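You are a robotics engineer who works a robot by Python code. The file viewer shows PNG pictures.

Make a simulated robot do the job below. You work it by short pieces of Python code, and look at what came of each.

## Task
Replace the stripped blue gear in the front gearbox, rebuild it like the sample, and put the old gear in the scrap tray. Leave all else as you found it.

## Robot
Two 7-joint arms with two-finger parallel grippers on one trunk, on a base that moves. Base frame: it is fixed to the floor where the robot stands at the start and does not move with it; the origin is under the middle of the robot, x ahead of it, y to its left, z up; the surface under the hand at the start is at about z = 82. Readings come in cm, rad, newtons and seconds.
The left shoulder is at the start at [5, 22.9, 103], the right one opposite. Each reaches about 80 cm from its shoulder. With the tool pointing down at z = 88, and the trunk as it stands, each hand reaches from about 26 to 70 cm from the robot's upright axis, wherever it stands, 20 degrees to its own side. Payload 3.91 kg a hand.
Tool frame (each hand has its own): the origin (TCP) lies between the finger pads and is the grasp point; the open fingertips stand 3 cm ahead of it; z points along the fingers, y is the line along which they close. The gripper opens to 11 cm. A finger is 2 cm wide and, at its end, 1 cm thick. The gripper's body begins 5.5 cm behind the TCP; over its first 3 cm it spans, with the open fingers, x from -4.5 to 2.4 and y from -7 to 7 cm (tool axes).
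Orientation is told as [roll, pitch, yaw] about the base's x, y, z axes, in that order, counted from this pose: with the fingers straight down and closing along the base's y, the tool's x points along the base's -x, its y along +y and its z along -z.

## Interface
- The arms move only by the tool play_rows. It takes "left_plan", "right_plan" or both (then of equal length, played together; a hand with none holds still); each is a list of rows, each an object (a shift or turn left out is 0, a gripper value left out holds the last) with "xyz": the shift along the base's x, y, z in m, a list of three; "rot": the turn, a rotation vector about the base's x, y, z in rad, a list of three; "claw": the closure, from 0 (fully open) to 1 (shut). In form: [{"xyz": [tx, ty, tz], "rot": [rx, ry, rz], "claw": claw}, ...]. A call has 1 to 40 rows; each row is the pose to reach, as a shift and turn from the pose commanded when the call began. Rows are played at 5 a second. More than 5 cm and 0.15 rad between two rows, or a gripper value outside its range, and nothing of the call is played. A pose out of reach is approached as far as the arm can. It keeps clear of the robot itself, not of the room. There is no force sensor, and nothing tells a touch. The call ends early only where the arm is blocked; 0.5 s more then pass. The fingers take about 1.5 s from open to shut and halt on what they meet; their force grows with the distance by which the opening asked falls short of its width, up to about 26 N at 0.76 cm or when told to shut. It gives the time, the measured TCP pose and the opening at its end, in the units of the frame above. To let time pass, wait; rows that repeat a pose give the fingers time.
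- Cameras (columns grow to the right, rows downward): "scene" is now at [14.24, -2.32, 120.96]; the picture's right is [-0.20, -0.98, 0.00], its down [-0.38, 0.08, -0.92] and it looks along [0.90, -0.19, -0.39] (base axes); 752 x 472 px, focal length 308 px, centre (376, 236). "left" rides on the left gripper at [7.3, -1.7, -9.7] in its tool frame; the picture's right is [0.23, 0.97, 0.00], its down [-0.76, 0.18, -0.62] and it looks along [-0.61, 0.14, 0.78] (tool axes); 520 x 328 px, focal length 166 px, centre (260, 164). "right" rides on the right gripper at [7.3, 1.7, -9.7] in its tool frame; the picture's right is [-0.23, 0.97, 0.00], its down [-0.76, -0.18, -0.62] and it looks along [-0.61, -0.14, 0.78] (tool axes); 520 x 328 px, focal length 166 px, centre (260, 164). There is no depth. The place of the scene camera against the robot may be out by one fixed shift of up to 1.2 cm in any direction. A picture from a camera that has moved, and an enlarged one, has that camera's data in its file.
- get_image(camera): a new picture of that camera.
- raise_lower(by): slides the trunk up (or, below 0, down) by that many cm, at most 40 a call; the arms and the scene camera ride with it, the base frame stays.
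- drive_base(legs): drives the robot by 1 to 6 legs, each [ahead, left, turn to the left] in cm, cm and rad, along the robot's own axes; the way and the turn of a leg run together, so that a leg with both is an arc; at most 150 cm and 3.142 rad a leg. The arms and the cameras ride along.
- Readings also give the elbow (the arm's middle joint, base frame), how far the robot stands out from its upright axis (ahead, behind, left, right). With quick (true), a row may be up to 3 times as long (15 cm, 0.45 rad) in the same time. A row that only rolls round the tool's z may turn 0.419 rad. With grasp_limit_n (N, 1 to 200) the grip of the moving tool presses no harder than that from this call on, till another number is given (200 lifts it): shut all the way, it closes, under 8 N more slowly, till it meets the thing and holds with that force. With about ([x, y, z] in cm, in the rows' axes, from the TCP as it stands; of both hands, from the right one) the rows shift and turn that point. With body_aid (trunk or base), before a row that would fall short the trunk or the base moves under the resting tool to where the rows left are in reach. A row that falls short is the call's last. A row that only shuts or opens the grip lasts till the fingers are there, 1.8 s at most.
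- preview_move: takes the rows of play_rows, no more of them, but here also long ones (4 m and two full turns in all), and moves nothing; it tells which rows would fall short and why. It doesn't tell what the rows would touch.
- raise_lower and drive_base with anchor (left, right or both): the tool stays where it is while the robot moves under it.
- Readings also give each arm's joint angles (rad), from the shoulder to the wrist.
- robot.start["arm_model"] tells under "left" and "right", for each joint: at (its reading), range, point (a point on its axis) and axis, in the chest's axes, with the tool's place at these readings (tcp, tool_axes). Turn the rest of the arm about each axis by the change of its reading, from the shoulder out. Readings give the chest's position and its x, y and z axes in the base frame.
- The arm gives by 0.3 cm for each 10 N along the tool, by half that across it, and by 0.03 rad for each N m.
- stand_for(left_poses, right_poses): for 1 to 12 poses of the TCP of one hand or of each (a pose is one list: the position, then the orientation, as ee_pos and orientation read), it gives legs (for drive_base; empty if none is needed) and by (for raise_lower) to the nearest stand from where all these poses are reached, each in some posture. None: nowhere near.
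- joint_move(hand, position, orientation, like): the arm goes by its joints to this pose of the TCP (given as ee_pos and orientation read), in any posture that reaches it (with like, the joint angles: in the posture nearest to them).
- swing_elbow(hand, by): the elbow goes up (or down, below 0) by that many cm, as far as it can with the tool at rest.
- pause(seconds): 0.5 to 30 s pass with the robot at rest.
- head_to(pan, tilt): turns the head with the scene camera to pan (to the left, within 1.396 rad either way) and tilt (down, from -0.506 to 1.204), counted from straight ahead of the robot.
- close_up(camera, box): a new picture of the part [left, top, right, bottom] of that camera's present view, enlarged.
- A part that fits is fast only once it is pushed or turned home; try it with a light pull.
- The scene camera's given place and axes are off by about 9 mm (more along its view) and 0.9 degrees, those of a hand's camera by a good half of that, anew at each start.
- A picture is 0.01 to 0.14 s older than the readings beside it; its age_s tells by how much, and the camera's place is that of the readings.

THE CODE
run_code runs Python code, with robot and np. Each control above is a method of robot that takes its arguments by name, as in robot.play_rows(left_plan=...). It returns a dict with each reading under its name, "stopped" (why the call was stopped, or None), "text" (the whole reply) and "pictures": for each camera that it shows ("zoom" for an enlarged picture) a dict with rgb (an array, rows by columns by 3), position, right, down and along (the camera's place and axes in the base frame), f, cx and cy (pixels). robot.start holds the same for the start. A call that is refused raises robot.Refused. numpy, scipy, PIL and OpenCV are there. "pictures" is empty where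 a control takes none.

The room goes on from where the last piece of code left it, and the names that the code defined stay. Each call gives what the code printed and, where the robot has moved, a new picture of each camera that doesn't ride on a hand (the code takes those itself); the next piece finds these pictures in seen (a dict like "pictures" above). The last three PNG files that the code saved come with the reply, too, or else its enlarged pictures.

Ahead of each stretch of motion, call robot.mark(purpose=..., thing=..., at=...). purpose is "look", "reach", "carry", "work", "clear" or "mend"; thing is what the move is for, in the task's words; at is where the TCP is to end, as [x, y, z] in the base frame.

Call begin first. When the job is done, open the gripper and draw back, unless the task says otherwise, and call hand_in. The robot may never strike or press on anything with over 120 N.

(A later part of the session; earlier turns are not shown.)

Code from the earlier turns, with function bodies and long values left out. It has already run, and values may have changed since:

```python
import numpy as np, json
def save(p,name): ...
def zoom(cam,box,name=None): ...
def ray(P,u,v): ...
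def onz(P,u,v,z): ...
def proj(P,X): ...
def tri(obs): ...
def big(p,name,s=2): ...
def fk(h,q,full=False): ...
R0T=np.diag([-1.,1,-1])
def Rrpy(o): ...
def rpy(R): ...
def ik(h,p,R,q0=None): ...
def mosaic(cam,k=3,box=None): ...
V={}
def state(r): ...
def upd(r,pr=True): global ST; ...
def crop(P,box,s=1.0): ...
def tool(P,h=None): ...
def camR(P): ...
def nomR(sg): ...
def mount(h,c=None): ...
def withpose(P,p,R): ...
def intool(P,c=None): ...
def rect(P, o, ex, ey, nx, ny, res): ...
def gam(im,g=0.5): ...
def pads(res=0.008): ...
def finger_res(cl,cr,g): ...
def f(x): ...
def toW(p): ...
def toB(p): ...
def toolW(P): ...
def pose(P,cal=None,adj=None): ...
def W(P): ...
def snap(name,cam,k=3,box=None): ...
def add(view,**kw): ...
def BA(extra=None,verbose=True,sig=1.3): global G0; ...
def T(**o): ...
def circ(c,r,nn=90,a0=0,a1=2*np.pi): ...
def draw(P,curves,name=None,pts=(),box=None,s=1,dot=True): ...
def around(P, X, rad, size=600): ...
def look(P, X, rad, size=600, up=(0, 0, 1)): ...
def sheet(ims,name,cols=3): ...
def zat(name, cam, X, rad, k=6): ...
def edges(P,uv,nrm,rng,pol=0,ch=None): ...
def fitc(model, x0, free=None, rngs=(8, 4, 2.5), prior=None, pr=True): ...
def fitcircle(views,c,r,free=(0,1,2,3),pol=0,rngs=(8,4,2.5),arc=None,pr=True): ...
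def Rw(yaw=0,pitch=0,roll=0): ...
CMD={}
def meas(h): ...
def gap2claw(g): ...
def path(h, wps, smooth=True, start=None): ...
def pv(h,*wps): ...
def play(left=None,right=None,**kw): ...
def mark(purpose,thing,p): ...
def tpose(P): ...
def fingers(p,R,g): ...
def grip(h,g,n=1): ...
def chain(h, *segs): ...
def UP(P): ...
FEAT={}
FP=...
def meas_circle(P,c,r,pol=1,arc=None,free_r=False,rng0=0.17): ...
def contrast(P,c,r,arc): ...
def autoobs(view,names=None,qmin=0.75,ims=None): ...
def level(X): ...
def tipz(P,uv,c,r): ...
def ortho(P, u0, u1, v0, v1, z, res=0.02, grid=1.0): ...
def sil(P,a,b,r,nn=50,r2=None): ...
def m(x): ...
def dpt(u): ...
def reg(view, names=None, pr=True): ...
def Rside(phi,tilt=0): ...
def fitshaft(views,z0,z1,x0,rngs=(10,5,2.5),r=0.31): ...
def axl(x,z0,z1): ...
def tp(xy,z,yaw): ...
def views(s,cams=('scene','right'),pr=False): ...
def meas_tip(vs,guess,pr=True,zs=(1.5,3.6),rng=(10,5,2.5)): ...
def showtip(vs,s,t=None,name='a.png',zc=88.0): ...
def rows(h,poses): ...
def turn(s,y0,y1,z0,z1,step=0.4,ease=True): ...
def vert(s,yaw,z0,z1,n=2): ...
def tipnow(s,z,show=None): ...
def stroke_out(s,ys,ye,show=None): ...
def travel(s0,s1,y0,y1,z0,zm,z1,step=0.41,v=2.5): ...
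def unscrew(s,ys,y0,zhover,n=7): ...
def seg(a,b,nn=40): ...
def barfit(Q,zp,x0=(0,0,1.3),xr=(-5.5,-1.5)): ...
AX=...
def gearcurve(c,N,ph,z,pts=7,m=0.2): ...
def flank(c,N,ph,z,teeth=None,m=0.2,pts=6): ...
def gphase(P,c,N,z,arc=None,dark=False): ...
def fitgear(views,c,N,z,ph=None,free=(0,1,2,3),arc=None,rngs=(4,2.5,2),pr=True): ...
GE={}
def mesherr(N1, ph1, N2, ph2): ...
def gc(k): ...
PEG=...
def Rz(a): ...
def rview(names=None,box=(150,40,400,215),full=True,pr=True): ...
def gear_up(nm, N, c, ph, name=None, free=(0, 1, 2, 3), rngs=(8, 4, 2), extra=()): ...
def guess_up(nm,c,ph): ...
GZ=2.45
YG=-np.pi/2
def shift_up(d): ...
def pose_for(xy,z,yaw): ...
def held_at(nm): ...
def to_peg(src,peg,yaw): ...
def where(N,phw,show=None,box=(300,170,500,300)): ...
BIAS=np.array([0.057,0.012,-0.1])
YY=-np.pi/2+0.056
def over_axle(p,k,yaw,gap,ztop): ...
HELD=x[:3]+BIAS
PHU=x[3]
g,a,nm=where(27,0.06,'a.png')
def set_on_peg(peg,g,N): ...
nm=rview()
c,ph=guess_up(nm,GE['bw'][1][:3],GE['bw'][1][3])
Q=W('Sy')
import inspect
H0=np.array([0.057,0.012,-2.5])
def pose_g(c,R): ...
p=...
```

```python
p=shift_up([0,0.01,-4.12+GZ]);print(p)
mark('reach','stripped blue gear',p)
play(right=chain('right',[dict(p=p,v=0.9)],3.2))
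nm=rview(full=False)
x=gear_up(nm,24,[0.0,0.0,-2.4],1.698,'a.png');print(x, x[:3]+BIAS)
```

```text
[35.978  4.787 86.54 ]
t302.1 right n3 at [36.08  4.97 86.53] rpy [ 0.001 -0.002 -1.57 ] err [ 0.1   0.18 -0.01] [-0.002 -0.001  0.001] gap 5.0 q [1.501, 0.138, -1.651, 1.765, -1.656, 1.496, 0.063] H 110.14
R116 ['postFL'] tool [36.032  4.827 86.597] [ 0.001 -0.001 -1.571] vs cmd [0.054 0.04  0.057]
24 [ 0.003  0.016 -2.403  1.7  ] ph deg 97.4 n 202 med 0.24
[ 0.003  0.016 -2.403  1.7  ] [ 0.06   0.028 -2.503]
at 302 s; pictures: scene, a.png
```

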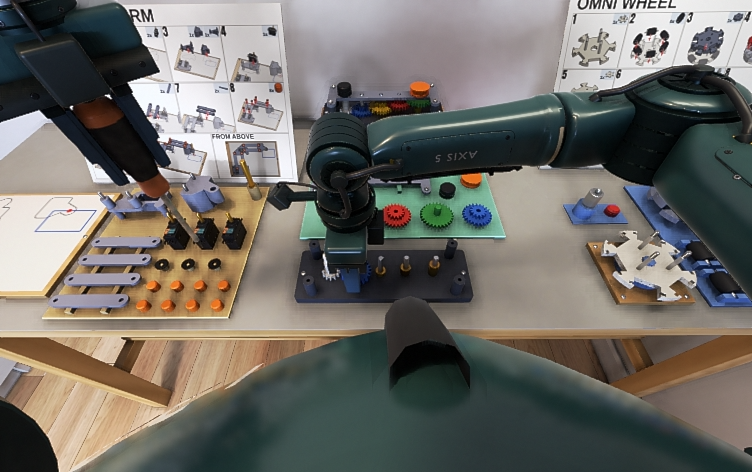

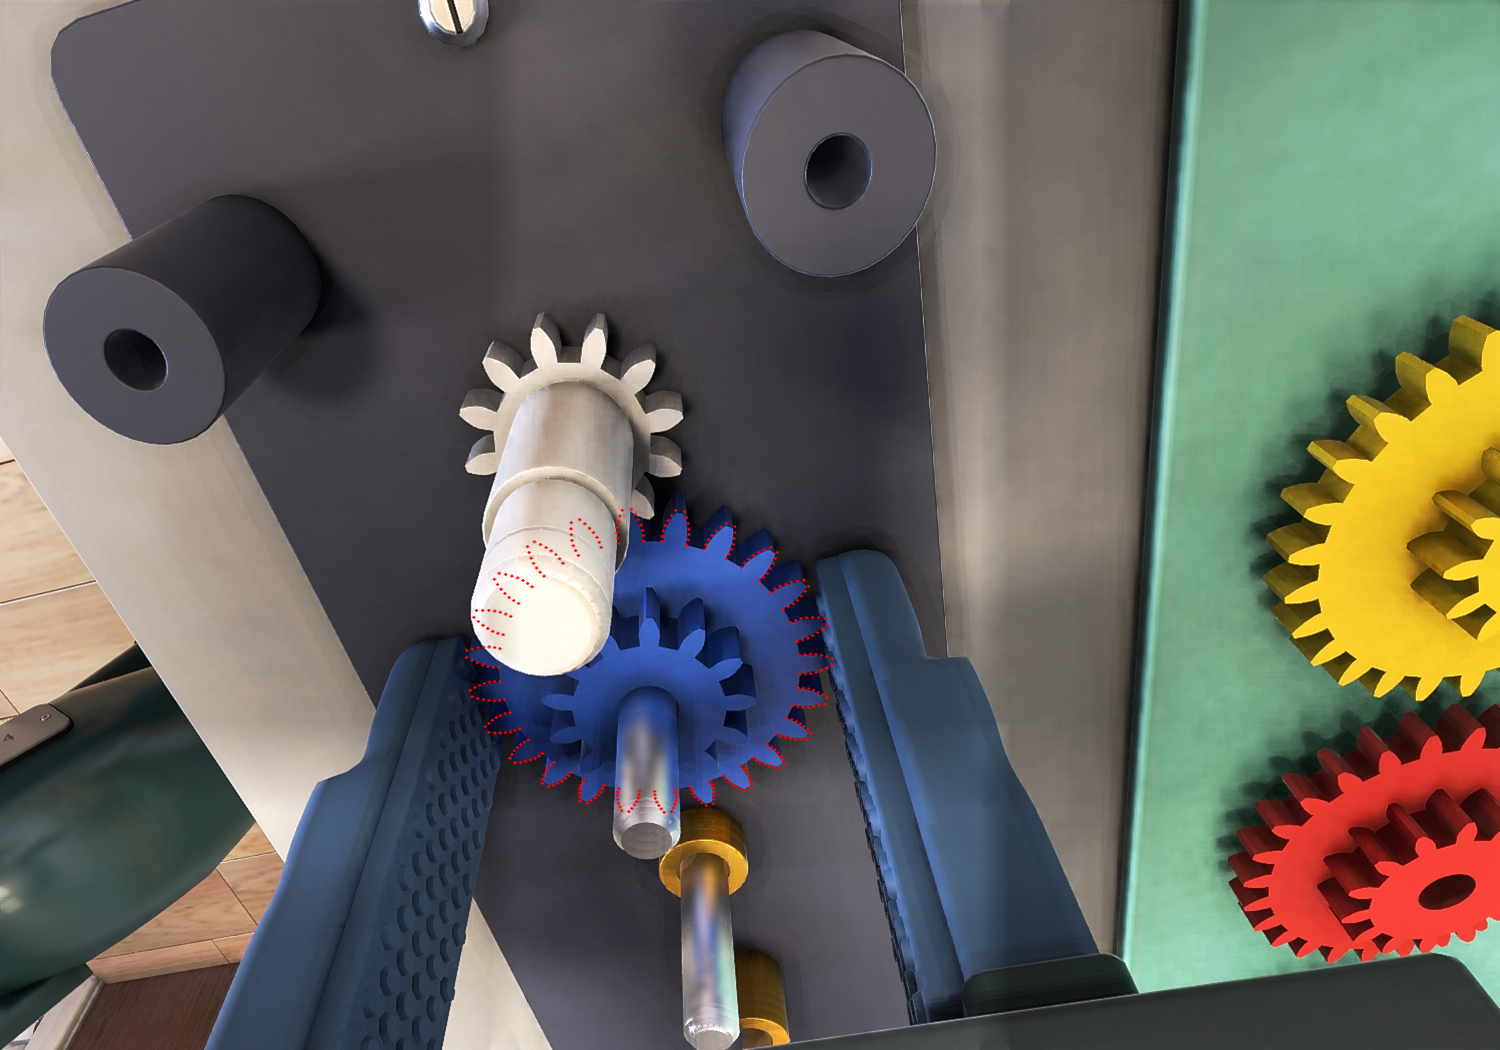

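```python
HELD=x[:3]+BIAS;PHU=x[3]
RT=Rw(0,-0.4)
def pose_g(c,R): return np.array(c)-(R@R0T)@HELD
pT=pose_g((72.0,-22.9,84.3),RT);print(pT)
p=CMD['right'][0]
wps=[dict(p=p+[0,0,2],v=1.0),dict(p=p+[0,0,5.2],v=1.6),dict(p=p+[0.3,-0.2,7.0],v=2),dict(p=p+[5,-4,9],R=Rw(YG*0.8,-0.06),v=3),dict(p=pT+[-6,3,8.5],R=Rw(YG*0.1,-0.36),v=3.5),dict(p=pT+[-1.2,0,5],R=RT,v=2.5)]
pl=chain('right',wps);print(len(pl))
r=robot.preview_move(right_plan=rows('right',pl));print(r['text'])
r=pv('right',(pT,RT))
```

```text
[ 70.97  -22.928  86.582]
22
every row is in reach
every row is in reach
at 302 s; pictures: scene
```

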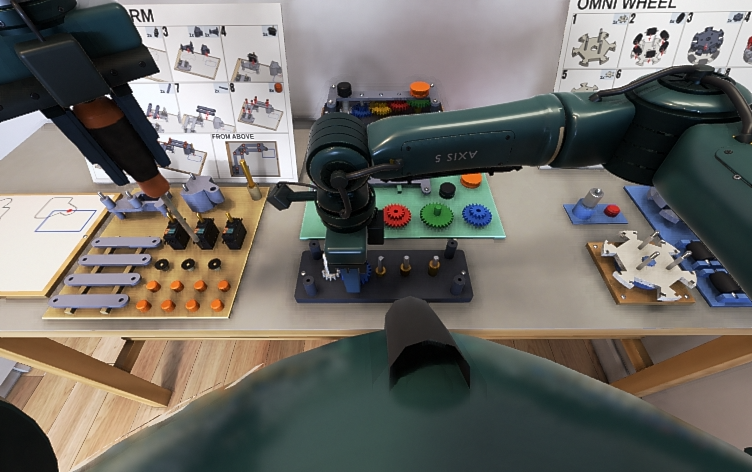

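```python
mark('carry','stripped blue gear to the scrap tray',pT)
play(right=pl)
snap('T1','right',3)
P=W('T1')
def rect(u0,u1,v0,v1,z,n=40):
    t=np.linspace(0,1,n)[:,None];c=np.array([[u0,v0,z],[u1,v0,z],[u1,v1,z],[u0,v1,z],[u0,v0,z]])
    return np.concatenate([c[i]*(1-t)+c[i+1]*t for i in range(4)])
def circ(c,r,z,n=60):
    a=np.linspace(0,2*np.pi,n);return np.c_[c[0]+r*np.cos(a),c[1]+r*np.sin(a),np.full(n,z)]
draw(P,[rect(67.3,78.6,-17.5,-28.4,85),circ((72,-22.9),2.6,82.5)],'a.png')
```

```text
t306.9 right n22 at [ 69.85 -22.87  91.64] rpy [ 0.002 -0.401 -0.001] err [0.08 0.06 0.06] [ 0.002 -0.001 -0.   ] gap 5.0 q [1.557, 0.408, -1.587, 0.833, -1.74, 1.182, -2.683] H 110.13
at 307 s; pictures: scene, a.png
```

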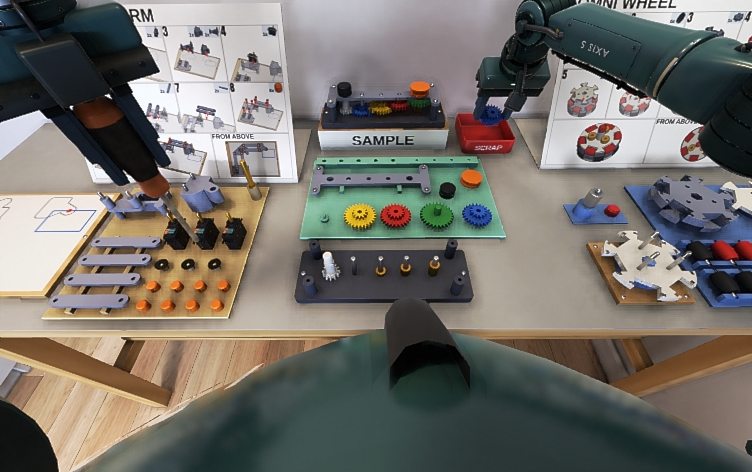

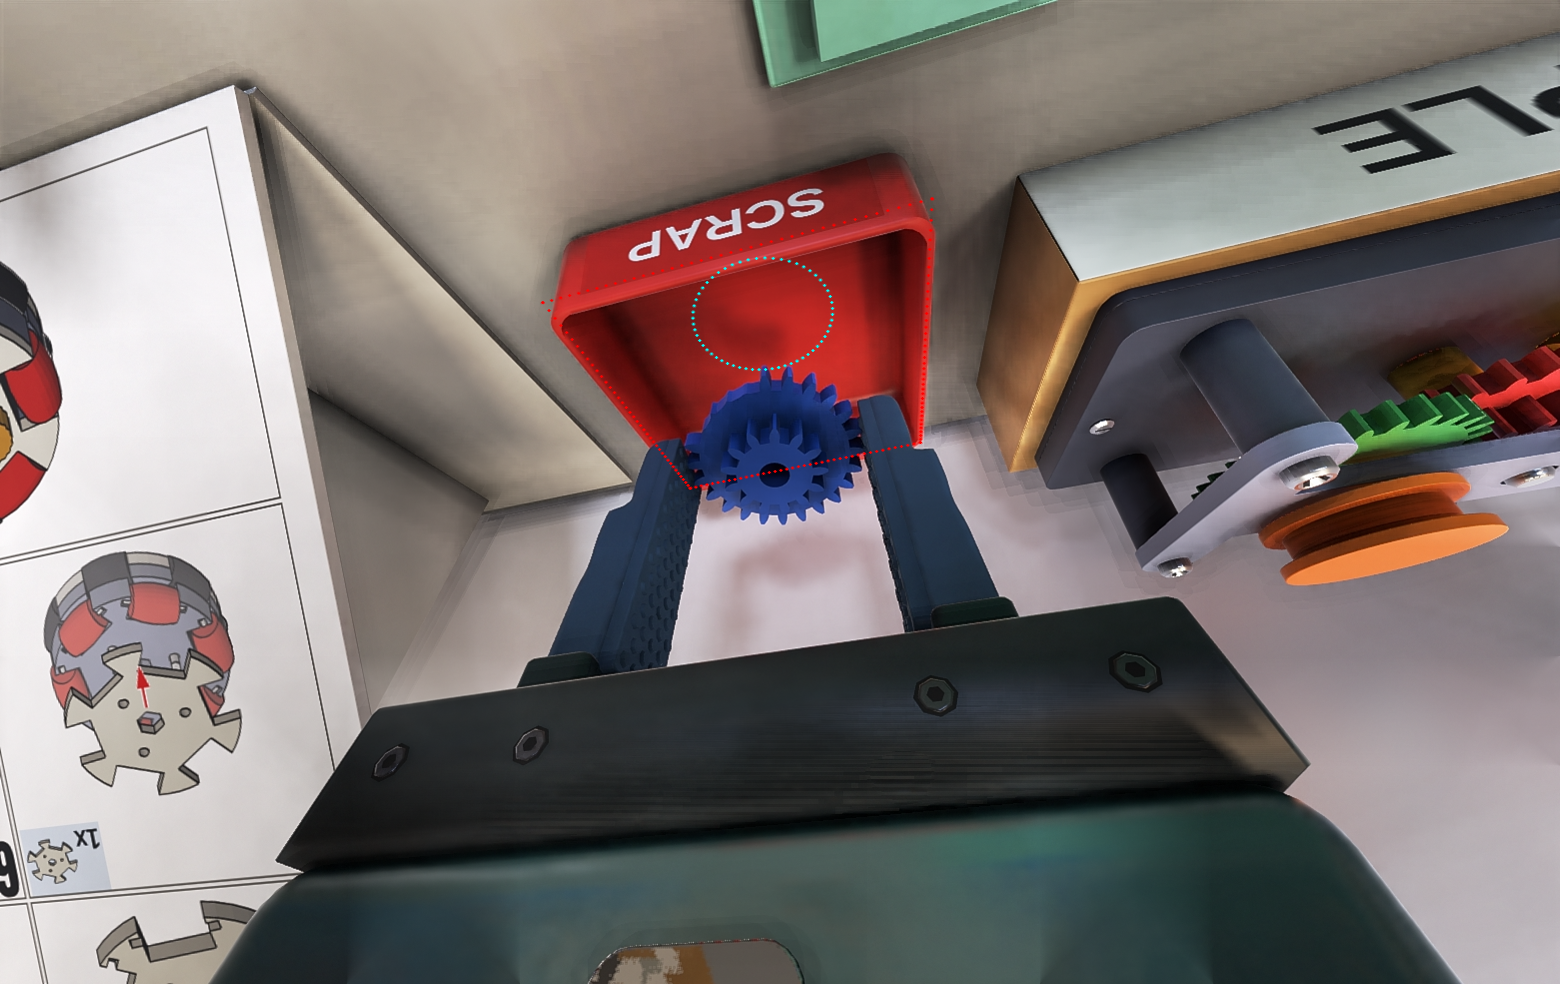

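```python
pT=pose_g((72.4,-22.9,84.25),RT)
pl=chain('right',[dict(p=pT+[-0.4,0,2.6],v=1.8),dict(p=pT,v=1.1)])
r=robot.preview_move(right_plan=rows('right',pl));print(r['text'])
assert 'every row' in r['text']
play(right=pl)
mark('clear','stripped blue gear',pT+[-1.5,0,6])
play(right=chain('right',6.0))
pN=np.r_[PEG['p5'],88.2]
mark('reach','new blue gear',np.r_[PEG['p5'],86.35])
pl=chain('right',[dict(p=pT+[-0.8,0,3],v=1.8),dict(p=pT+[-3,0.3,6.5],R=Rw(-0.1,-0.37),v=3),dict(p=[52,-17.5,92.5],R=Rw(YG*0.8,-0.05),gap=6.2,v=3),dict(p=pN+[0.2,0,2],R=Rw(YG),v=2),dict(p=pN,v=1.3)])
play(right=pl)
if 'ngh' in FEAT: print(FEAT['ngh'])
nm=rview()
c,ph=guess_up(nm,[*PEG['p5'],83.895],0.127)
x=gear_up(nm,24,c-BIAS,ph,'a.png');print(x,x[:3]+BIAS,c,ph)
snap('S','scene',6,[430,90,555,168]);save(V['S']['rgb'],'b.png') if 0 else PIL_save(V['S']['rgb'],'b.png') if 0 else None
from PIL import Image
Image.fromarray(V['S']['rgb']).save('b.png')
```

```text
every row is in reach
t308.5 right n6 at [ 71.43 -23.01  86.52] rpy [ 0.002 -0.402 -0.001] err [ 0.06 -0.08 -0.01] [ 0.002 -0.002 -0.   ] gap 5.0 q [1.468, 0.309, -1.581, 0.623, -1.73, 1.086, -2.786] H 110.13
t309.0 right n1 at [ 71.42 -23.    86.5 ] rpy [ 0.002 -0.402 -0.001] err [ 0.05 -0.07 -0.03] [ 0.002 -0.002 -0.   ] gap 6.0 q [1.468, 0.309, -1.581, 0.623, -1.73, 1.086, -2.786] H 110.13
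t313.1 right n18 at [ 47.84 -16.39  88.25] rpy [-0.002 -0.003 -1.571] err [0.11 0.08 0.05] [-0.003  0.002 -0.   ] gap 6.13 q [1.543, 0.681, -1.616, 1.696, -1.6, 1.513, -0.555] H 109.92
{'r': 0.37, 'pol': 1, 'arc': None}
R117 [] tool [ 47.868 -16.456  88.321] [-0.002 -0.003 -1.57 ] vs cmd [0.138 0.01  0.121]
24 [ 0.006 -0.009 -4.308  1.698] ph deg 97.3 n 275 med 0.22
[ 0.006 -0.009 -4.308  1.698] [ 0.063  0.003 -4.408] [-0.002 -0.131 -4.426] 1.6973840634411486
at 313 s; pictures: scene, a.png, b.png
```

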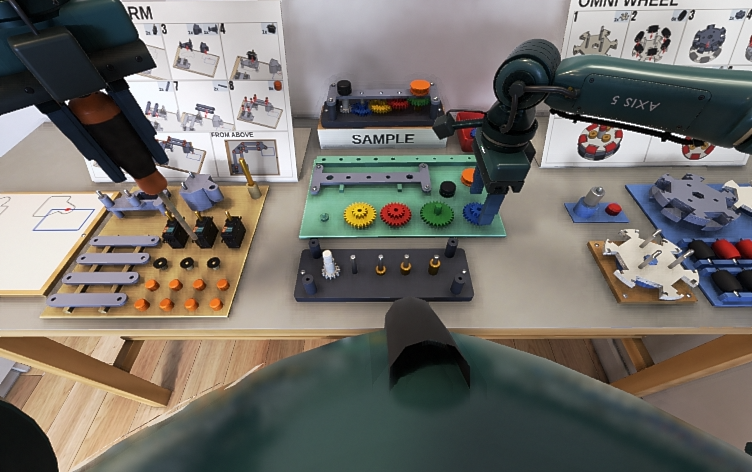

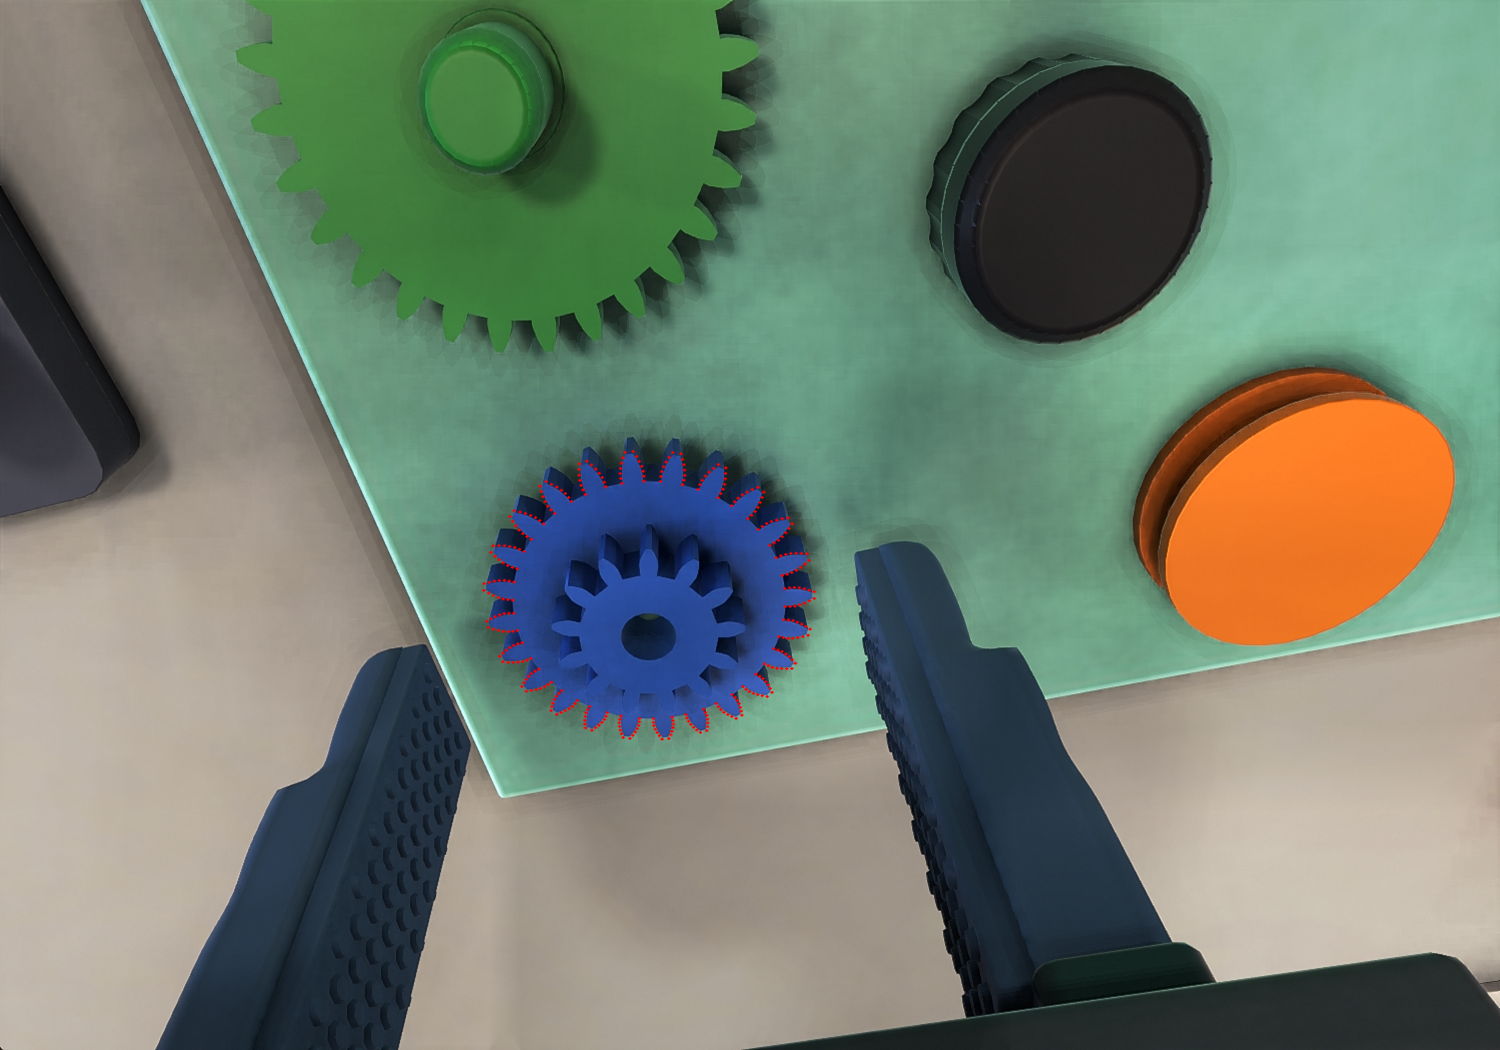

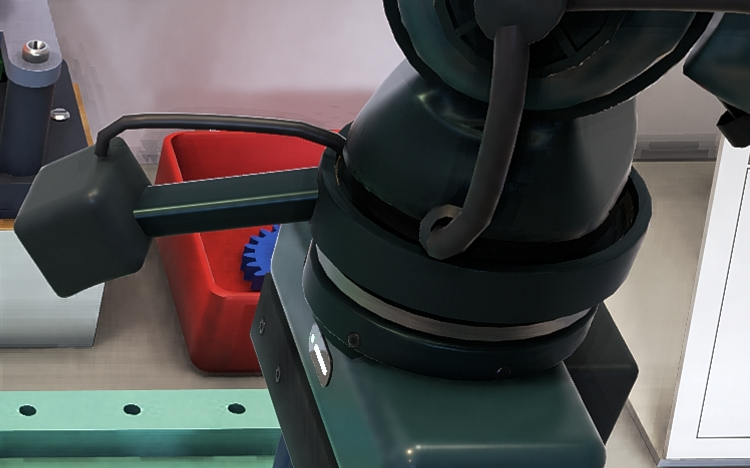

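```python
FEAT.pop('ngh',None)
p=shift_up([0.03,0.0,-4.408+GZ]);print(p)
play(right=chain('right',[dict(p=p,v=0.9)],4.2))
nm=rview(full=False)
x=gear_up(nm,24,[0.0,0.0,-2.4],1.698);HELD=x[:3]+BIAS;PHU=x[3];print(HELD,PHU)
y=gear_up(nm,13,HELD-BIAS+[0,0,0.8],1.448);print(y)
draw(UP(nm),[gearcurve(x[:2],24,x[3],x[2]),gearcurve(y[:2],13,y[3],y[2])],'a.png')
```

```text
[ 47.73  -16.496  86.242]
t314.8 right n6 at [ 47.74 -16.4   86.21] rpy [-0.002 -0.003 -1.571] err [ 0.01  0.1  -0.03] [-0.003  0.002 -0.   ] gap 5.04 q [1.506, 0.681, -1.634, 1.693, -1.634, 1.478, -0.557] H 109.92
R118 [] tool [ 47.764 -16.477  86.193] [-0.001 -0.002 -1.57 ] vs cmd [ 0.034  0.019 -0.049]
24 [-0.087  0.009 -2.304  1.698] ph deg 97.3 n 270 med 0.25
[-0.03   0.021 -2.404] 1.6977650230601253
13 [-0.113  0.013 -1.464  1.445] ph deg 82.8 n 126 med 0.25
[-0.113  0.013 -1.464  1.445]
at 315 s; pictures: scene, a.png
```

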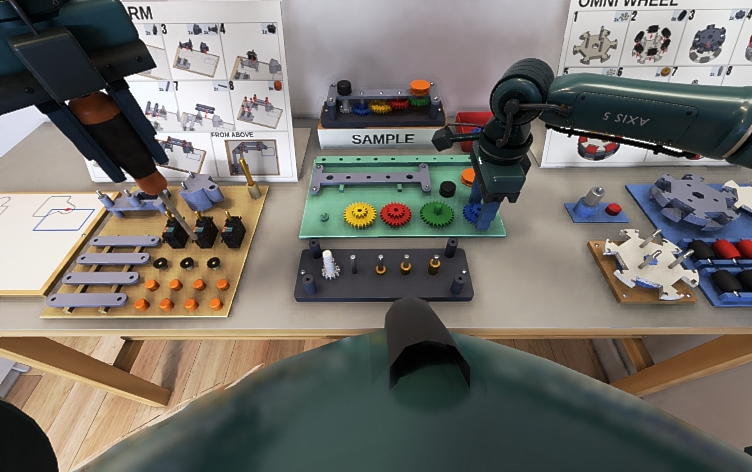

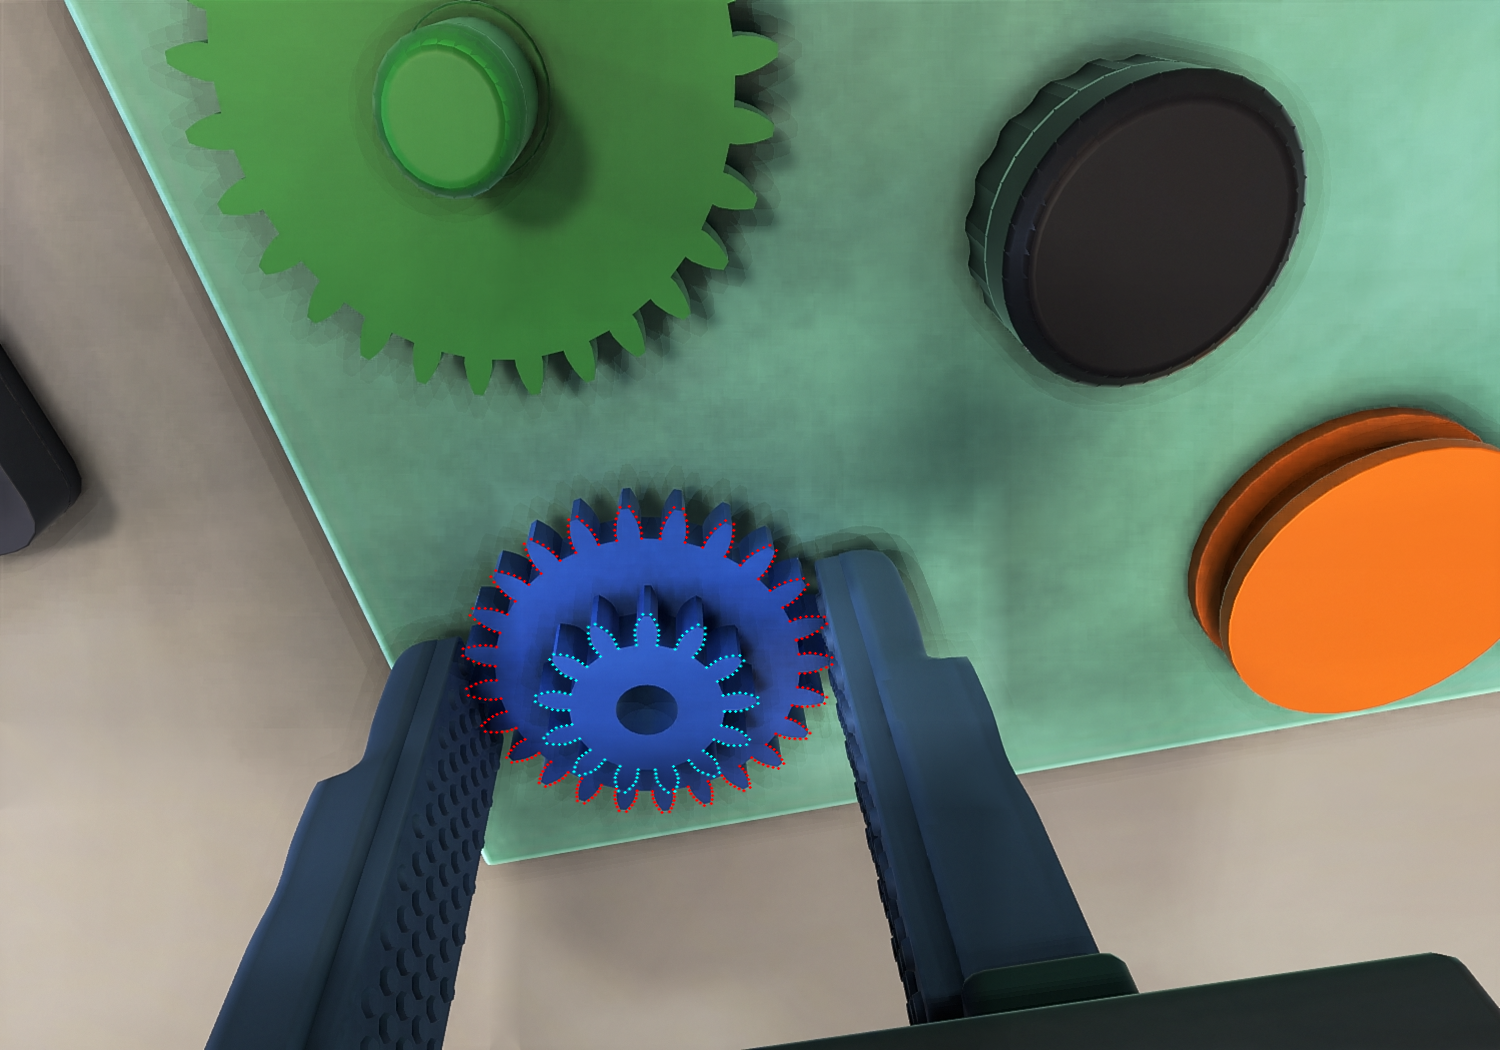

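```python
def from_peg(peg,k,yaw,ztop=88.5):
    p=CMD['right'][0];s=PEG[peg];d=AX[k]-s
    play(right=chain('right',[dict(p=p+[0,0,1.6],v=1.0),dict(p=p+[0,0,3.0],v=1.8),dict(**pose_for(s+d*0.16,89.8,yaw),v=2.6),dict(**pose_for(s+d*0.88,90.4,yaw),v=3.2),dict(**pose_for(AX[k],89.7,yaw),v=1.6),dict(**pose_for(AX[k],ztop,yaw),v=0.9)]))
mark('carry','new blue gear onto its axle',pose_for(AX['blue'],84.11,YG)['p'])
from_peg('p5','blue',YG)
g,a,nm=where(24,0.127,'b.png',box=(290,200,440,294))
x=gear_up(nm,24,HELD-BIAS,PHU,'a.png');print(x[:3]+BIAS,HELD)
print('axle',AX['blue'])
```

```text
t318.2 right n15 at [35.87  4.9  90.87] rpy [-0.002 -0.004 -1.571] err [-0.08  0.14 -0.03] [-0.004  0.002 -0.   ] gap 5.04 q [1.588, 0.141, -1.592, 1.78, -1.557, 1.552, 0.066] H 110.04
R119 [] tool [35.949  4.799 90.963] [-0.002 -0.003 -1.569] vs cmd [0.002 0.043 0.059]
held by hand cam [35.965  4.822 88.559] with scene [35.935  4.83  88.583  0.128]
24 [-0.1    0.012 -2.283  1.698] ph deg 97.3 n 270 med 0.23
[-0.043  0.024 -2.383] [-0.03   0.021 -2.404]
axle [35.968  4.787]
at 318 s; pictures: scene, b.png, a.png
```

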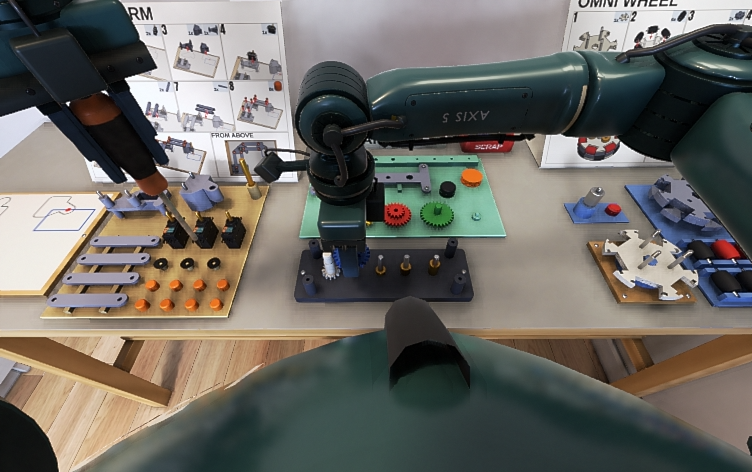

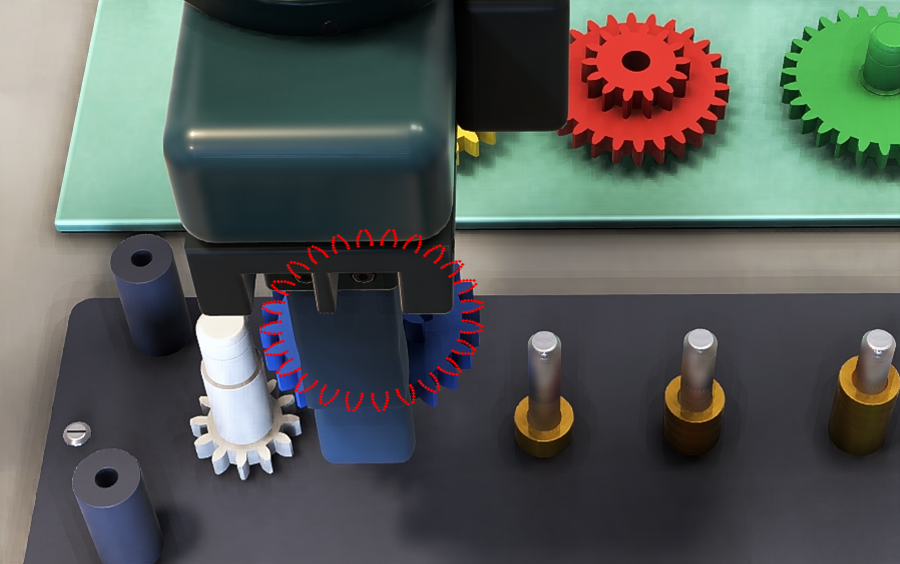

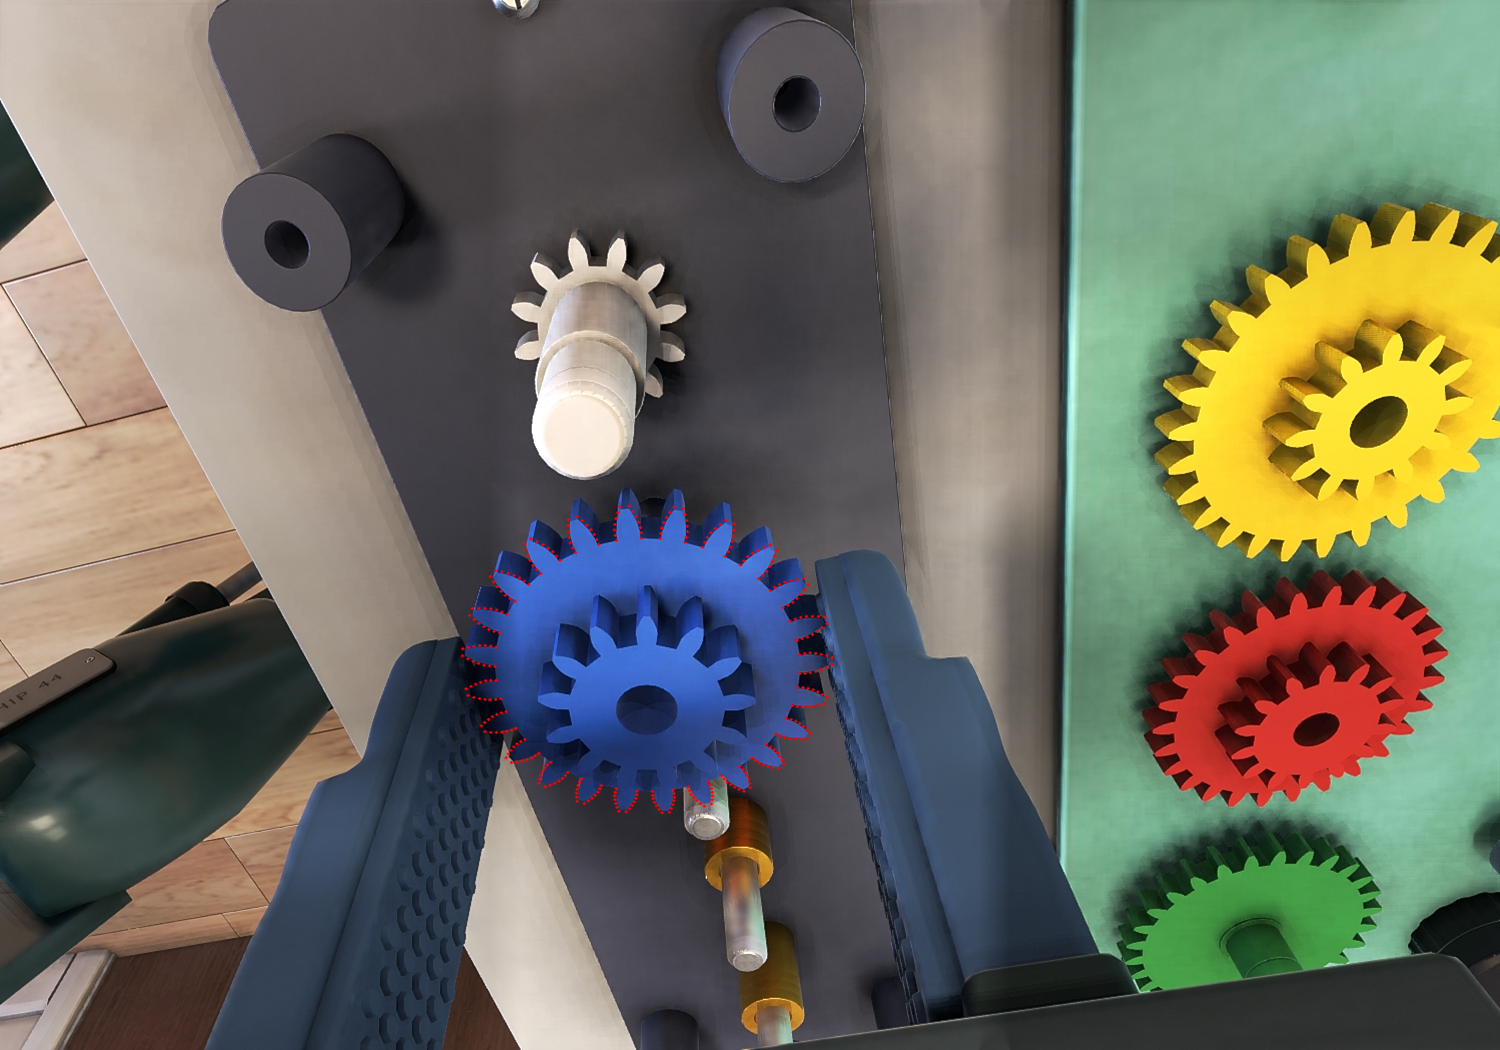

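```python
def circ(c,r,n=40,a0=0,a1=2*np.pi):
    a=np.linspace(a0,a1,n);return np.array(c,float)[None,:3]+np.c_[r*np.cos(a),r*np.sin(a),np.zeros(n)]
import types
def names_of(co):
    s=set(co.co_names)
    for k in co.co_consts:
        if isinstance(k,types.CodeType): s|=names_of(k)
    return s
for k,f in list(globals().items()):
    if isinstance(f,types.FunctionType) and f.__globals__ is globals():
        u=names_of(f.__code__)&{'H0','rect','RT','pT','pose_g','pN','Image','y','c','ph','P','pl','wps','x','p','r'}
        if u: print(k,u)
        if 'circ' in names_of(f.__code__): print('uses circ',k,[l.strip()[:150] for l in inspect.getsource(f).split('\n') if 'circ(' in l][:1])
g,a,nm=where(24,0.127,None,box=(290,200,440,294))
print('axle',AX['blue'])
P=W(nm)
draw(P,[circ(FP[k],0.26) for k in ['postFL','postBL']]+[circ([*AX['pin'],88.35],0.45)]+[circ([*AX[k],87.5],0.3) for k in ['blue','yel','red','grn']],'a.png')
```

```text
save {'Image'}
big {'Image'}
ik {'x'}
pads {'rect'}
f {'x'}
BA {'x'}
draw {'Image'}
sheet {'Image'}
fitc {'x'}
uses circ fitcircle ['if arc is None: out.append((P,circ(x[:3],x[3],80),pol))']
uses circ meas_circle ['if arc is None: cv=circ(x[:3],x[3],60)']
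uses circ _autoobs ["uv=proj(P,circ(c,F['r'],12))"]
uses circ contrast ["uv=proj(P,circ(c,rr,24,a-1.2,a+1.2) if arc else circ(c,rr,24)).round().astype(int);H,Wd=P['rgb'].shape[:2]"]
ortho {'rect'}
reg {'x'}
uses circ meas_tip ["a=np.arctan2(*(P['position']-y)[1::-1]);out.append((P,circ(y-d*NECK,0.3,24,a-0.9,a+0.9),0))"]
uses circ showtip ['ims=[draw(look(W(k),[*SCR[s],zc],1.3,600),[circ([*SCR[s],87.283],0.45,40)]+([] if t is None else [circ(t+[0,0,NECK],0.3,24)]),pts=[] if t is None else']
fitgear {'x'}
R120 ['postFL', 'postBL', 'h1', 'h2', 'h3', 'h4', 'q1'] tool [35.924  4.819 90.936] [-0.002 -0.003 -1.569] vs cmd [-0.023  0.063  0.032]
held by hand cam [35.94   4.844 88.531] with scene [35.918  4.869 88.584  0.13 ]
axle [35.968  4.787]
at 318 s; pictures: a.png
```

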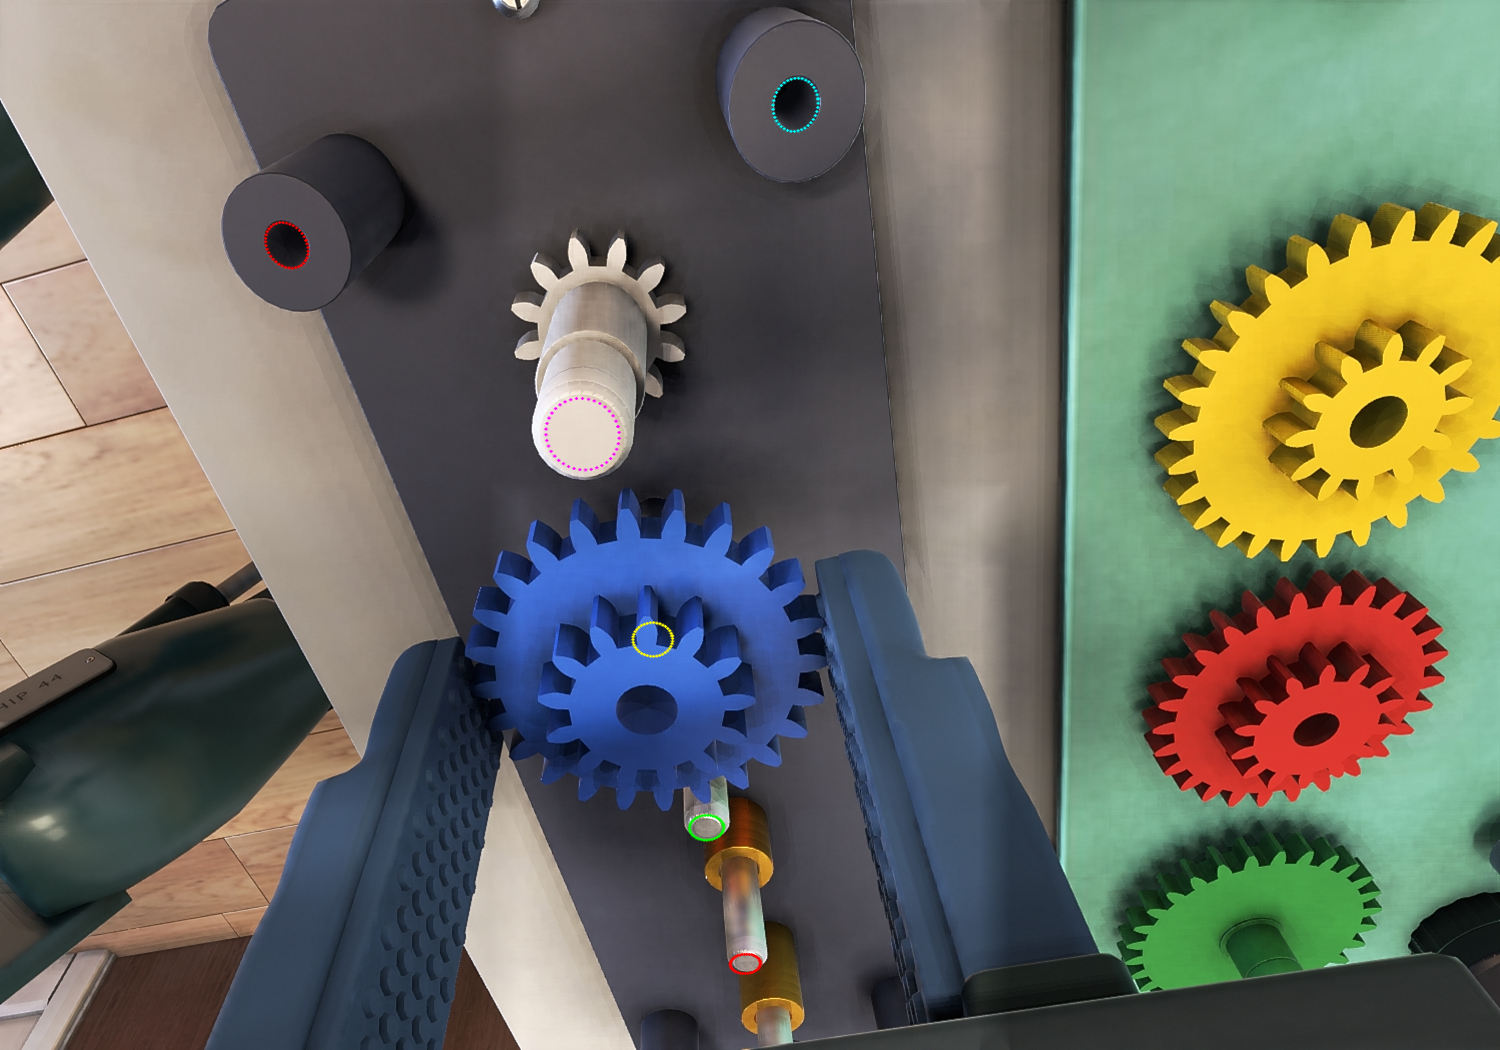

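```python
def onto(k,g,N,phw,zs,box=(290,200,440,294)):
    p=CMD['right'][0];d=AX[k]-g[:2]
    p1=p+[*d,88.3-g[2]] if g[2]>88.3 else p+[*d,0]
    play(right=chain('right',[dict(p=p1,v=0.4),dict(p=p+[*d,87.55-g[2]],v=0.4)]))
    nm=rview();x=gear_up(nm,N,HELD-BIAS,PHU);h=x[:3]+BIAS;a=held_at(nm);print('in hand',h,'was',HELD,'at',a)
    assert abs(h[2]-HELD[2])<0.08 and a[2]<87.75
    return a
gm=(g[:3]+a)/2
a=onto('blue',gm,24,0.127,84.11)
p=CMD['right'][0]+[*((AX['blue']-a[:2])*0.5),84.95-a[2]]
play(right=chain('right',[dict(p=p,v=0.9)]))
nm=rview();x=gear_up(nm,24,HELD-BIAS,PHU);a=held_at(nm);print(x[:3]+BIAS,a)
phb=x[3]+rpy(tpose(nm)[1])[2]
y=fitgear([nm],AX['pin'],12,84.11,ph=0.0,free=(3,),arc=(np.pi/2,1.8))
print('mesh',mesherr(12,y[3],24,phb))
draw(W(nm),[gearcurve(y[:2],12,y[3],y[2]),gearcurve(a[:2],24,phb,a[2])],'a.png')
```

```text
t319.4 right n5 at [35.87  4.76 89.91] rpy [-0.002 -0.003 -1.571] err [-0.11  0.07  0.01] [-0.003  0.002 -0.   ] gap 5.04 q [1.573, 0.143, -1.607, 1.782, -1.576, 1.536, 0.066] H 110.04
R121 ['postFL', 'postBL', 'h1', 'h2', 'h3', 'h4', 'q1'] tool [35.954  4.757 89.922] [-0.002 -0.002 -1.569] vs cmd [-0.032  0.07   0.026]
24 [-0.105  0.013 -2.276  1.698] ph deg 97.3 n 268 med 0.23
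in hand [-0.048  0.025 -2.376] was [-0.03   0.021 -2.404] at [35.97   4.783 87.518]
t320.7 right n5 at [36.01  4.8  87.33] rpy [-0.002 -0.004 -1.571] err [0.02 0.11 0.  ] [-0.004  0.002 -0.   ] gap 5.04 q [1.531, 0.138, -1.649, 1.768, -1.623, 1.499, 0.061] H 110.04
R122 ['postFL', 'h2', 'h3', 'h4', 'q1', 'postBL'] tool [36.036  4.783 87.34 ] [-0.002 -0.002 -1.569] vs cmd [0.051 0.094 0.011]
24 [-0.111  0.016 -2.266  1.697] ph deg 97.2 n 231 med 0.24
[-0.054  0.028 -2.366] [36.051  4.808 84.936]
12 [35.97   8.39  84.11   0.017] ph deg 0.9 n 82 med 0.48
mesh 0.022148127331810485
at 321 s; pictures: scene, a.png
```

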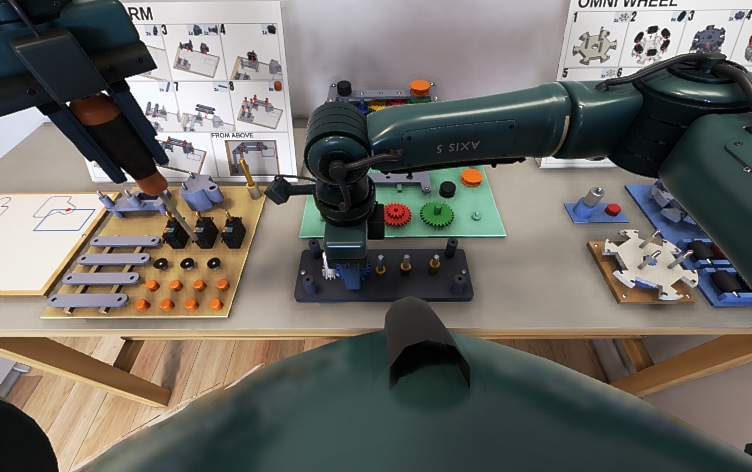

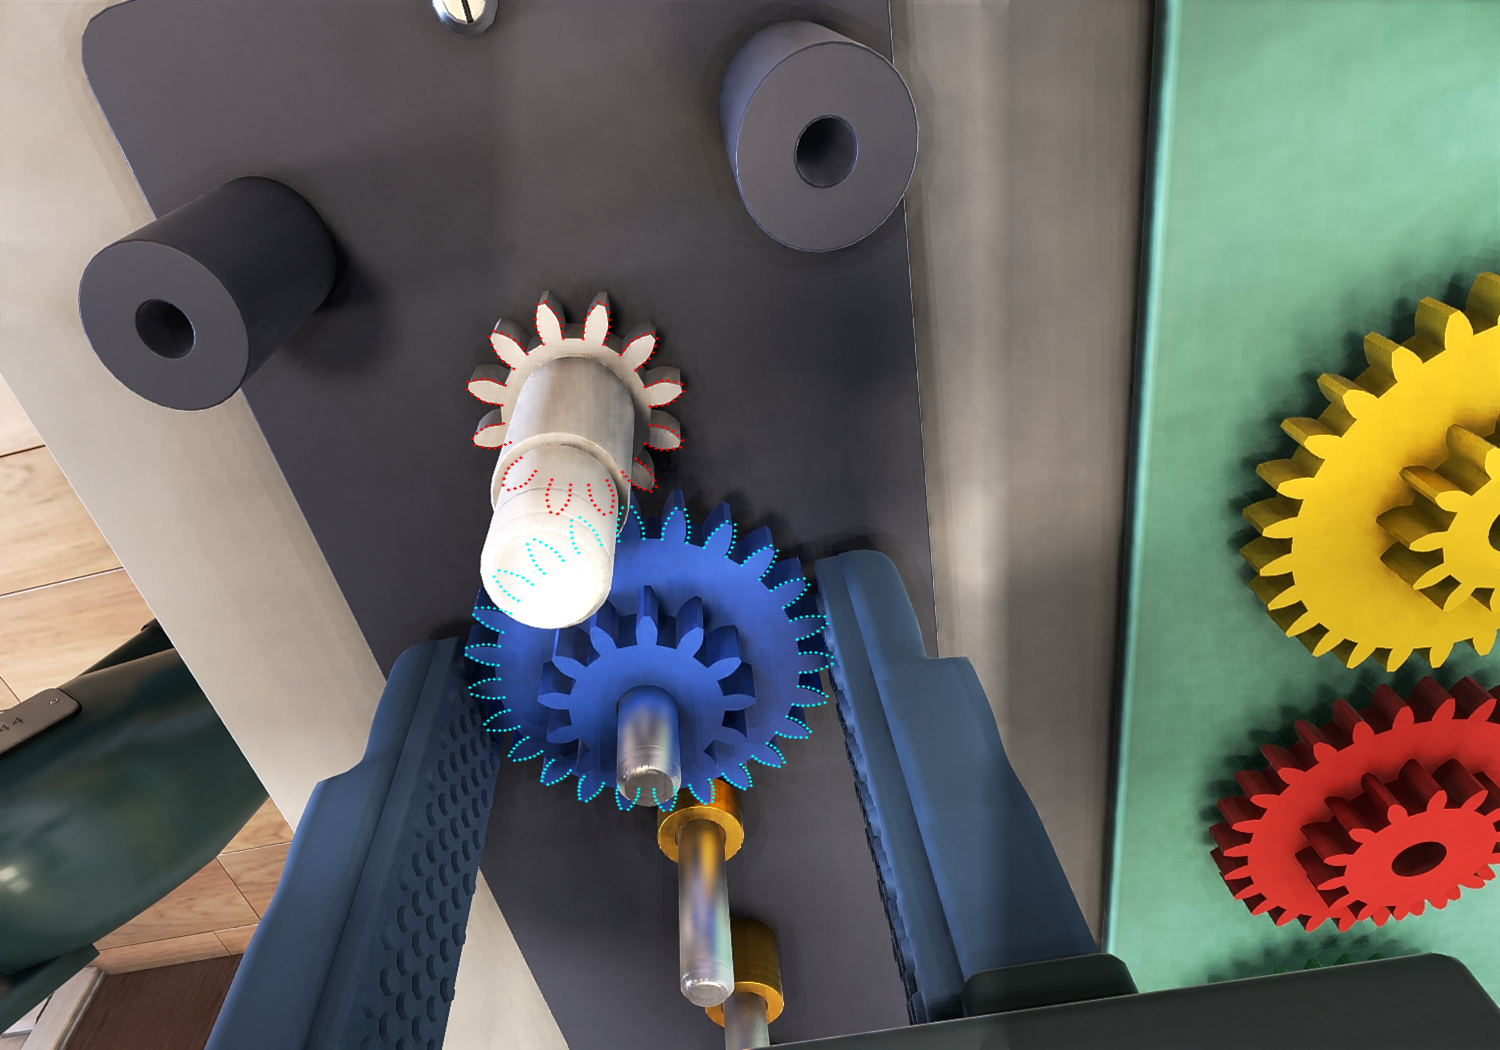

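```python
def seat(k,a,zs,N,gain=0.6):
    p=CMD['right'][0]+[*((AX[k]-a[:2])*gain),zs-0.03-a[2]]
    play(right=chain('right',[dict(p=p,v=0.4)]))
    nm=rview();x=gear_up(nm,N,HELD-BIAS,PHU);p_,R_=tpose(nm);b=p_+(R_@R0T)@(x[:3]+BIAS);print('in hand',x[:3]+BIAS,'gear at',b,'phase',x[3]+rpy(R_)[2])
    return p,b,nm
p,b,nm=seat('blue',a,84.11,24)
snap('S','scene',6,[290,215,415,293]);Image.fromarray(V['S']['rgb']).save('b.png')
Image.fromarray(V[nm]['rgb']).save('a.png')
```

```text
t321.9 right n5 at [36.    4.77 86.54] rpy [-0.002 -0.003 -1.571] err [0.06 0.1  0.07] [-0.003  0.002 -0.   ] gap 5.04 q [1.518, 0.138, -1.662, 1.77, -1.641, 1.487, 0.063] H 110.04
R123 ['postFL', 'h2', 'h3', 'h4', 'q1', 'postBL'] tool [35.971  4.769 86.522] [-0.001 -0.002 -1.569] vs cmd [0.037 0.092 0.049]
24 [-0.105  0.016 -2.277  1.697] ph deg 97.2 n 200 med 0.2
in hand [-0.048  0.028 -2.377] gear at [35.997  4.813 84.144] phase 0.12843628633612747
at 322 s; pictures: scene, b.png, a.png
```

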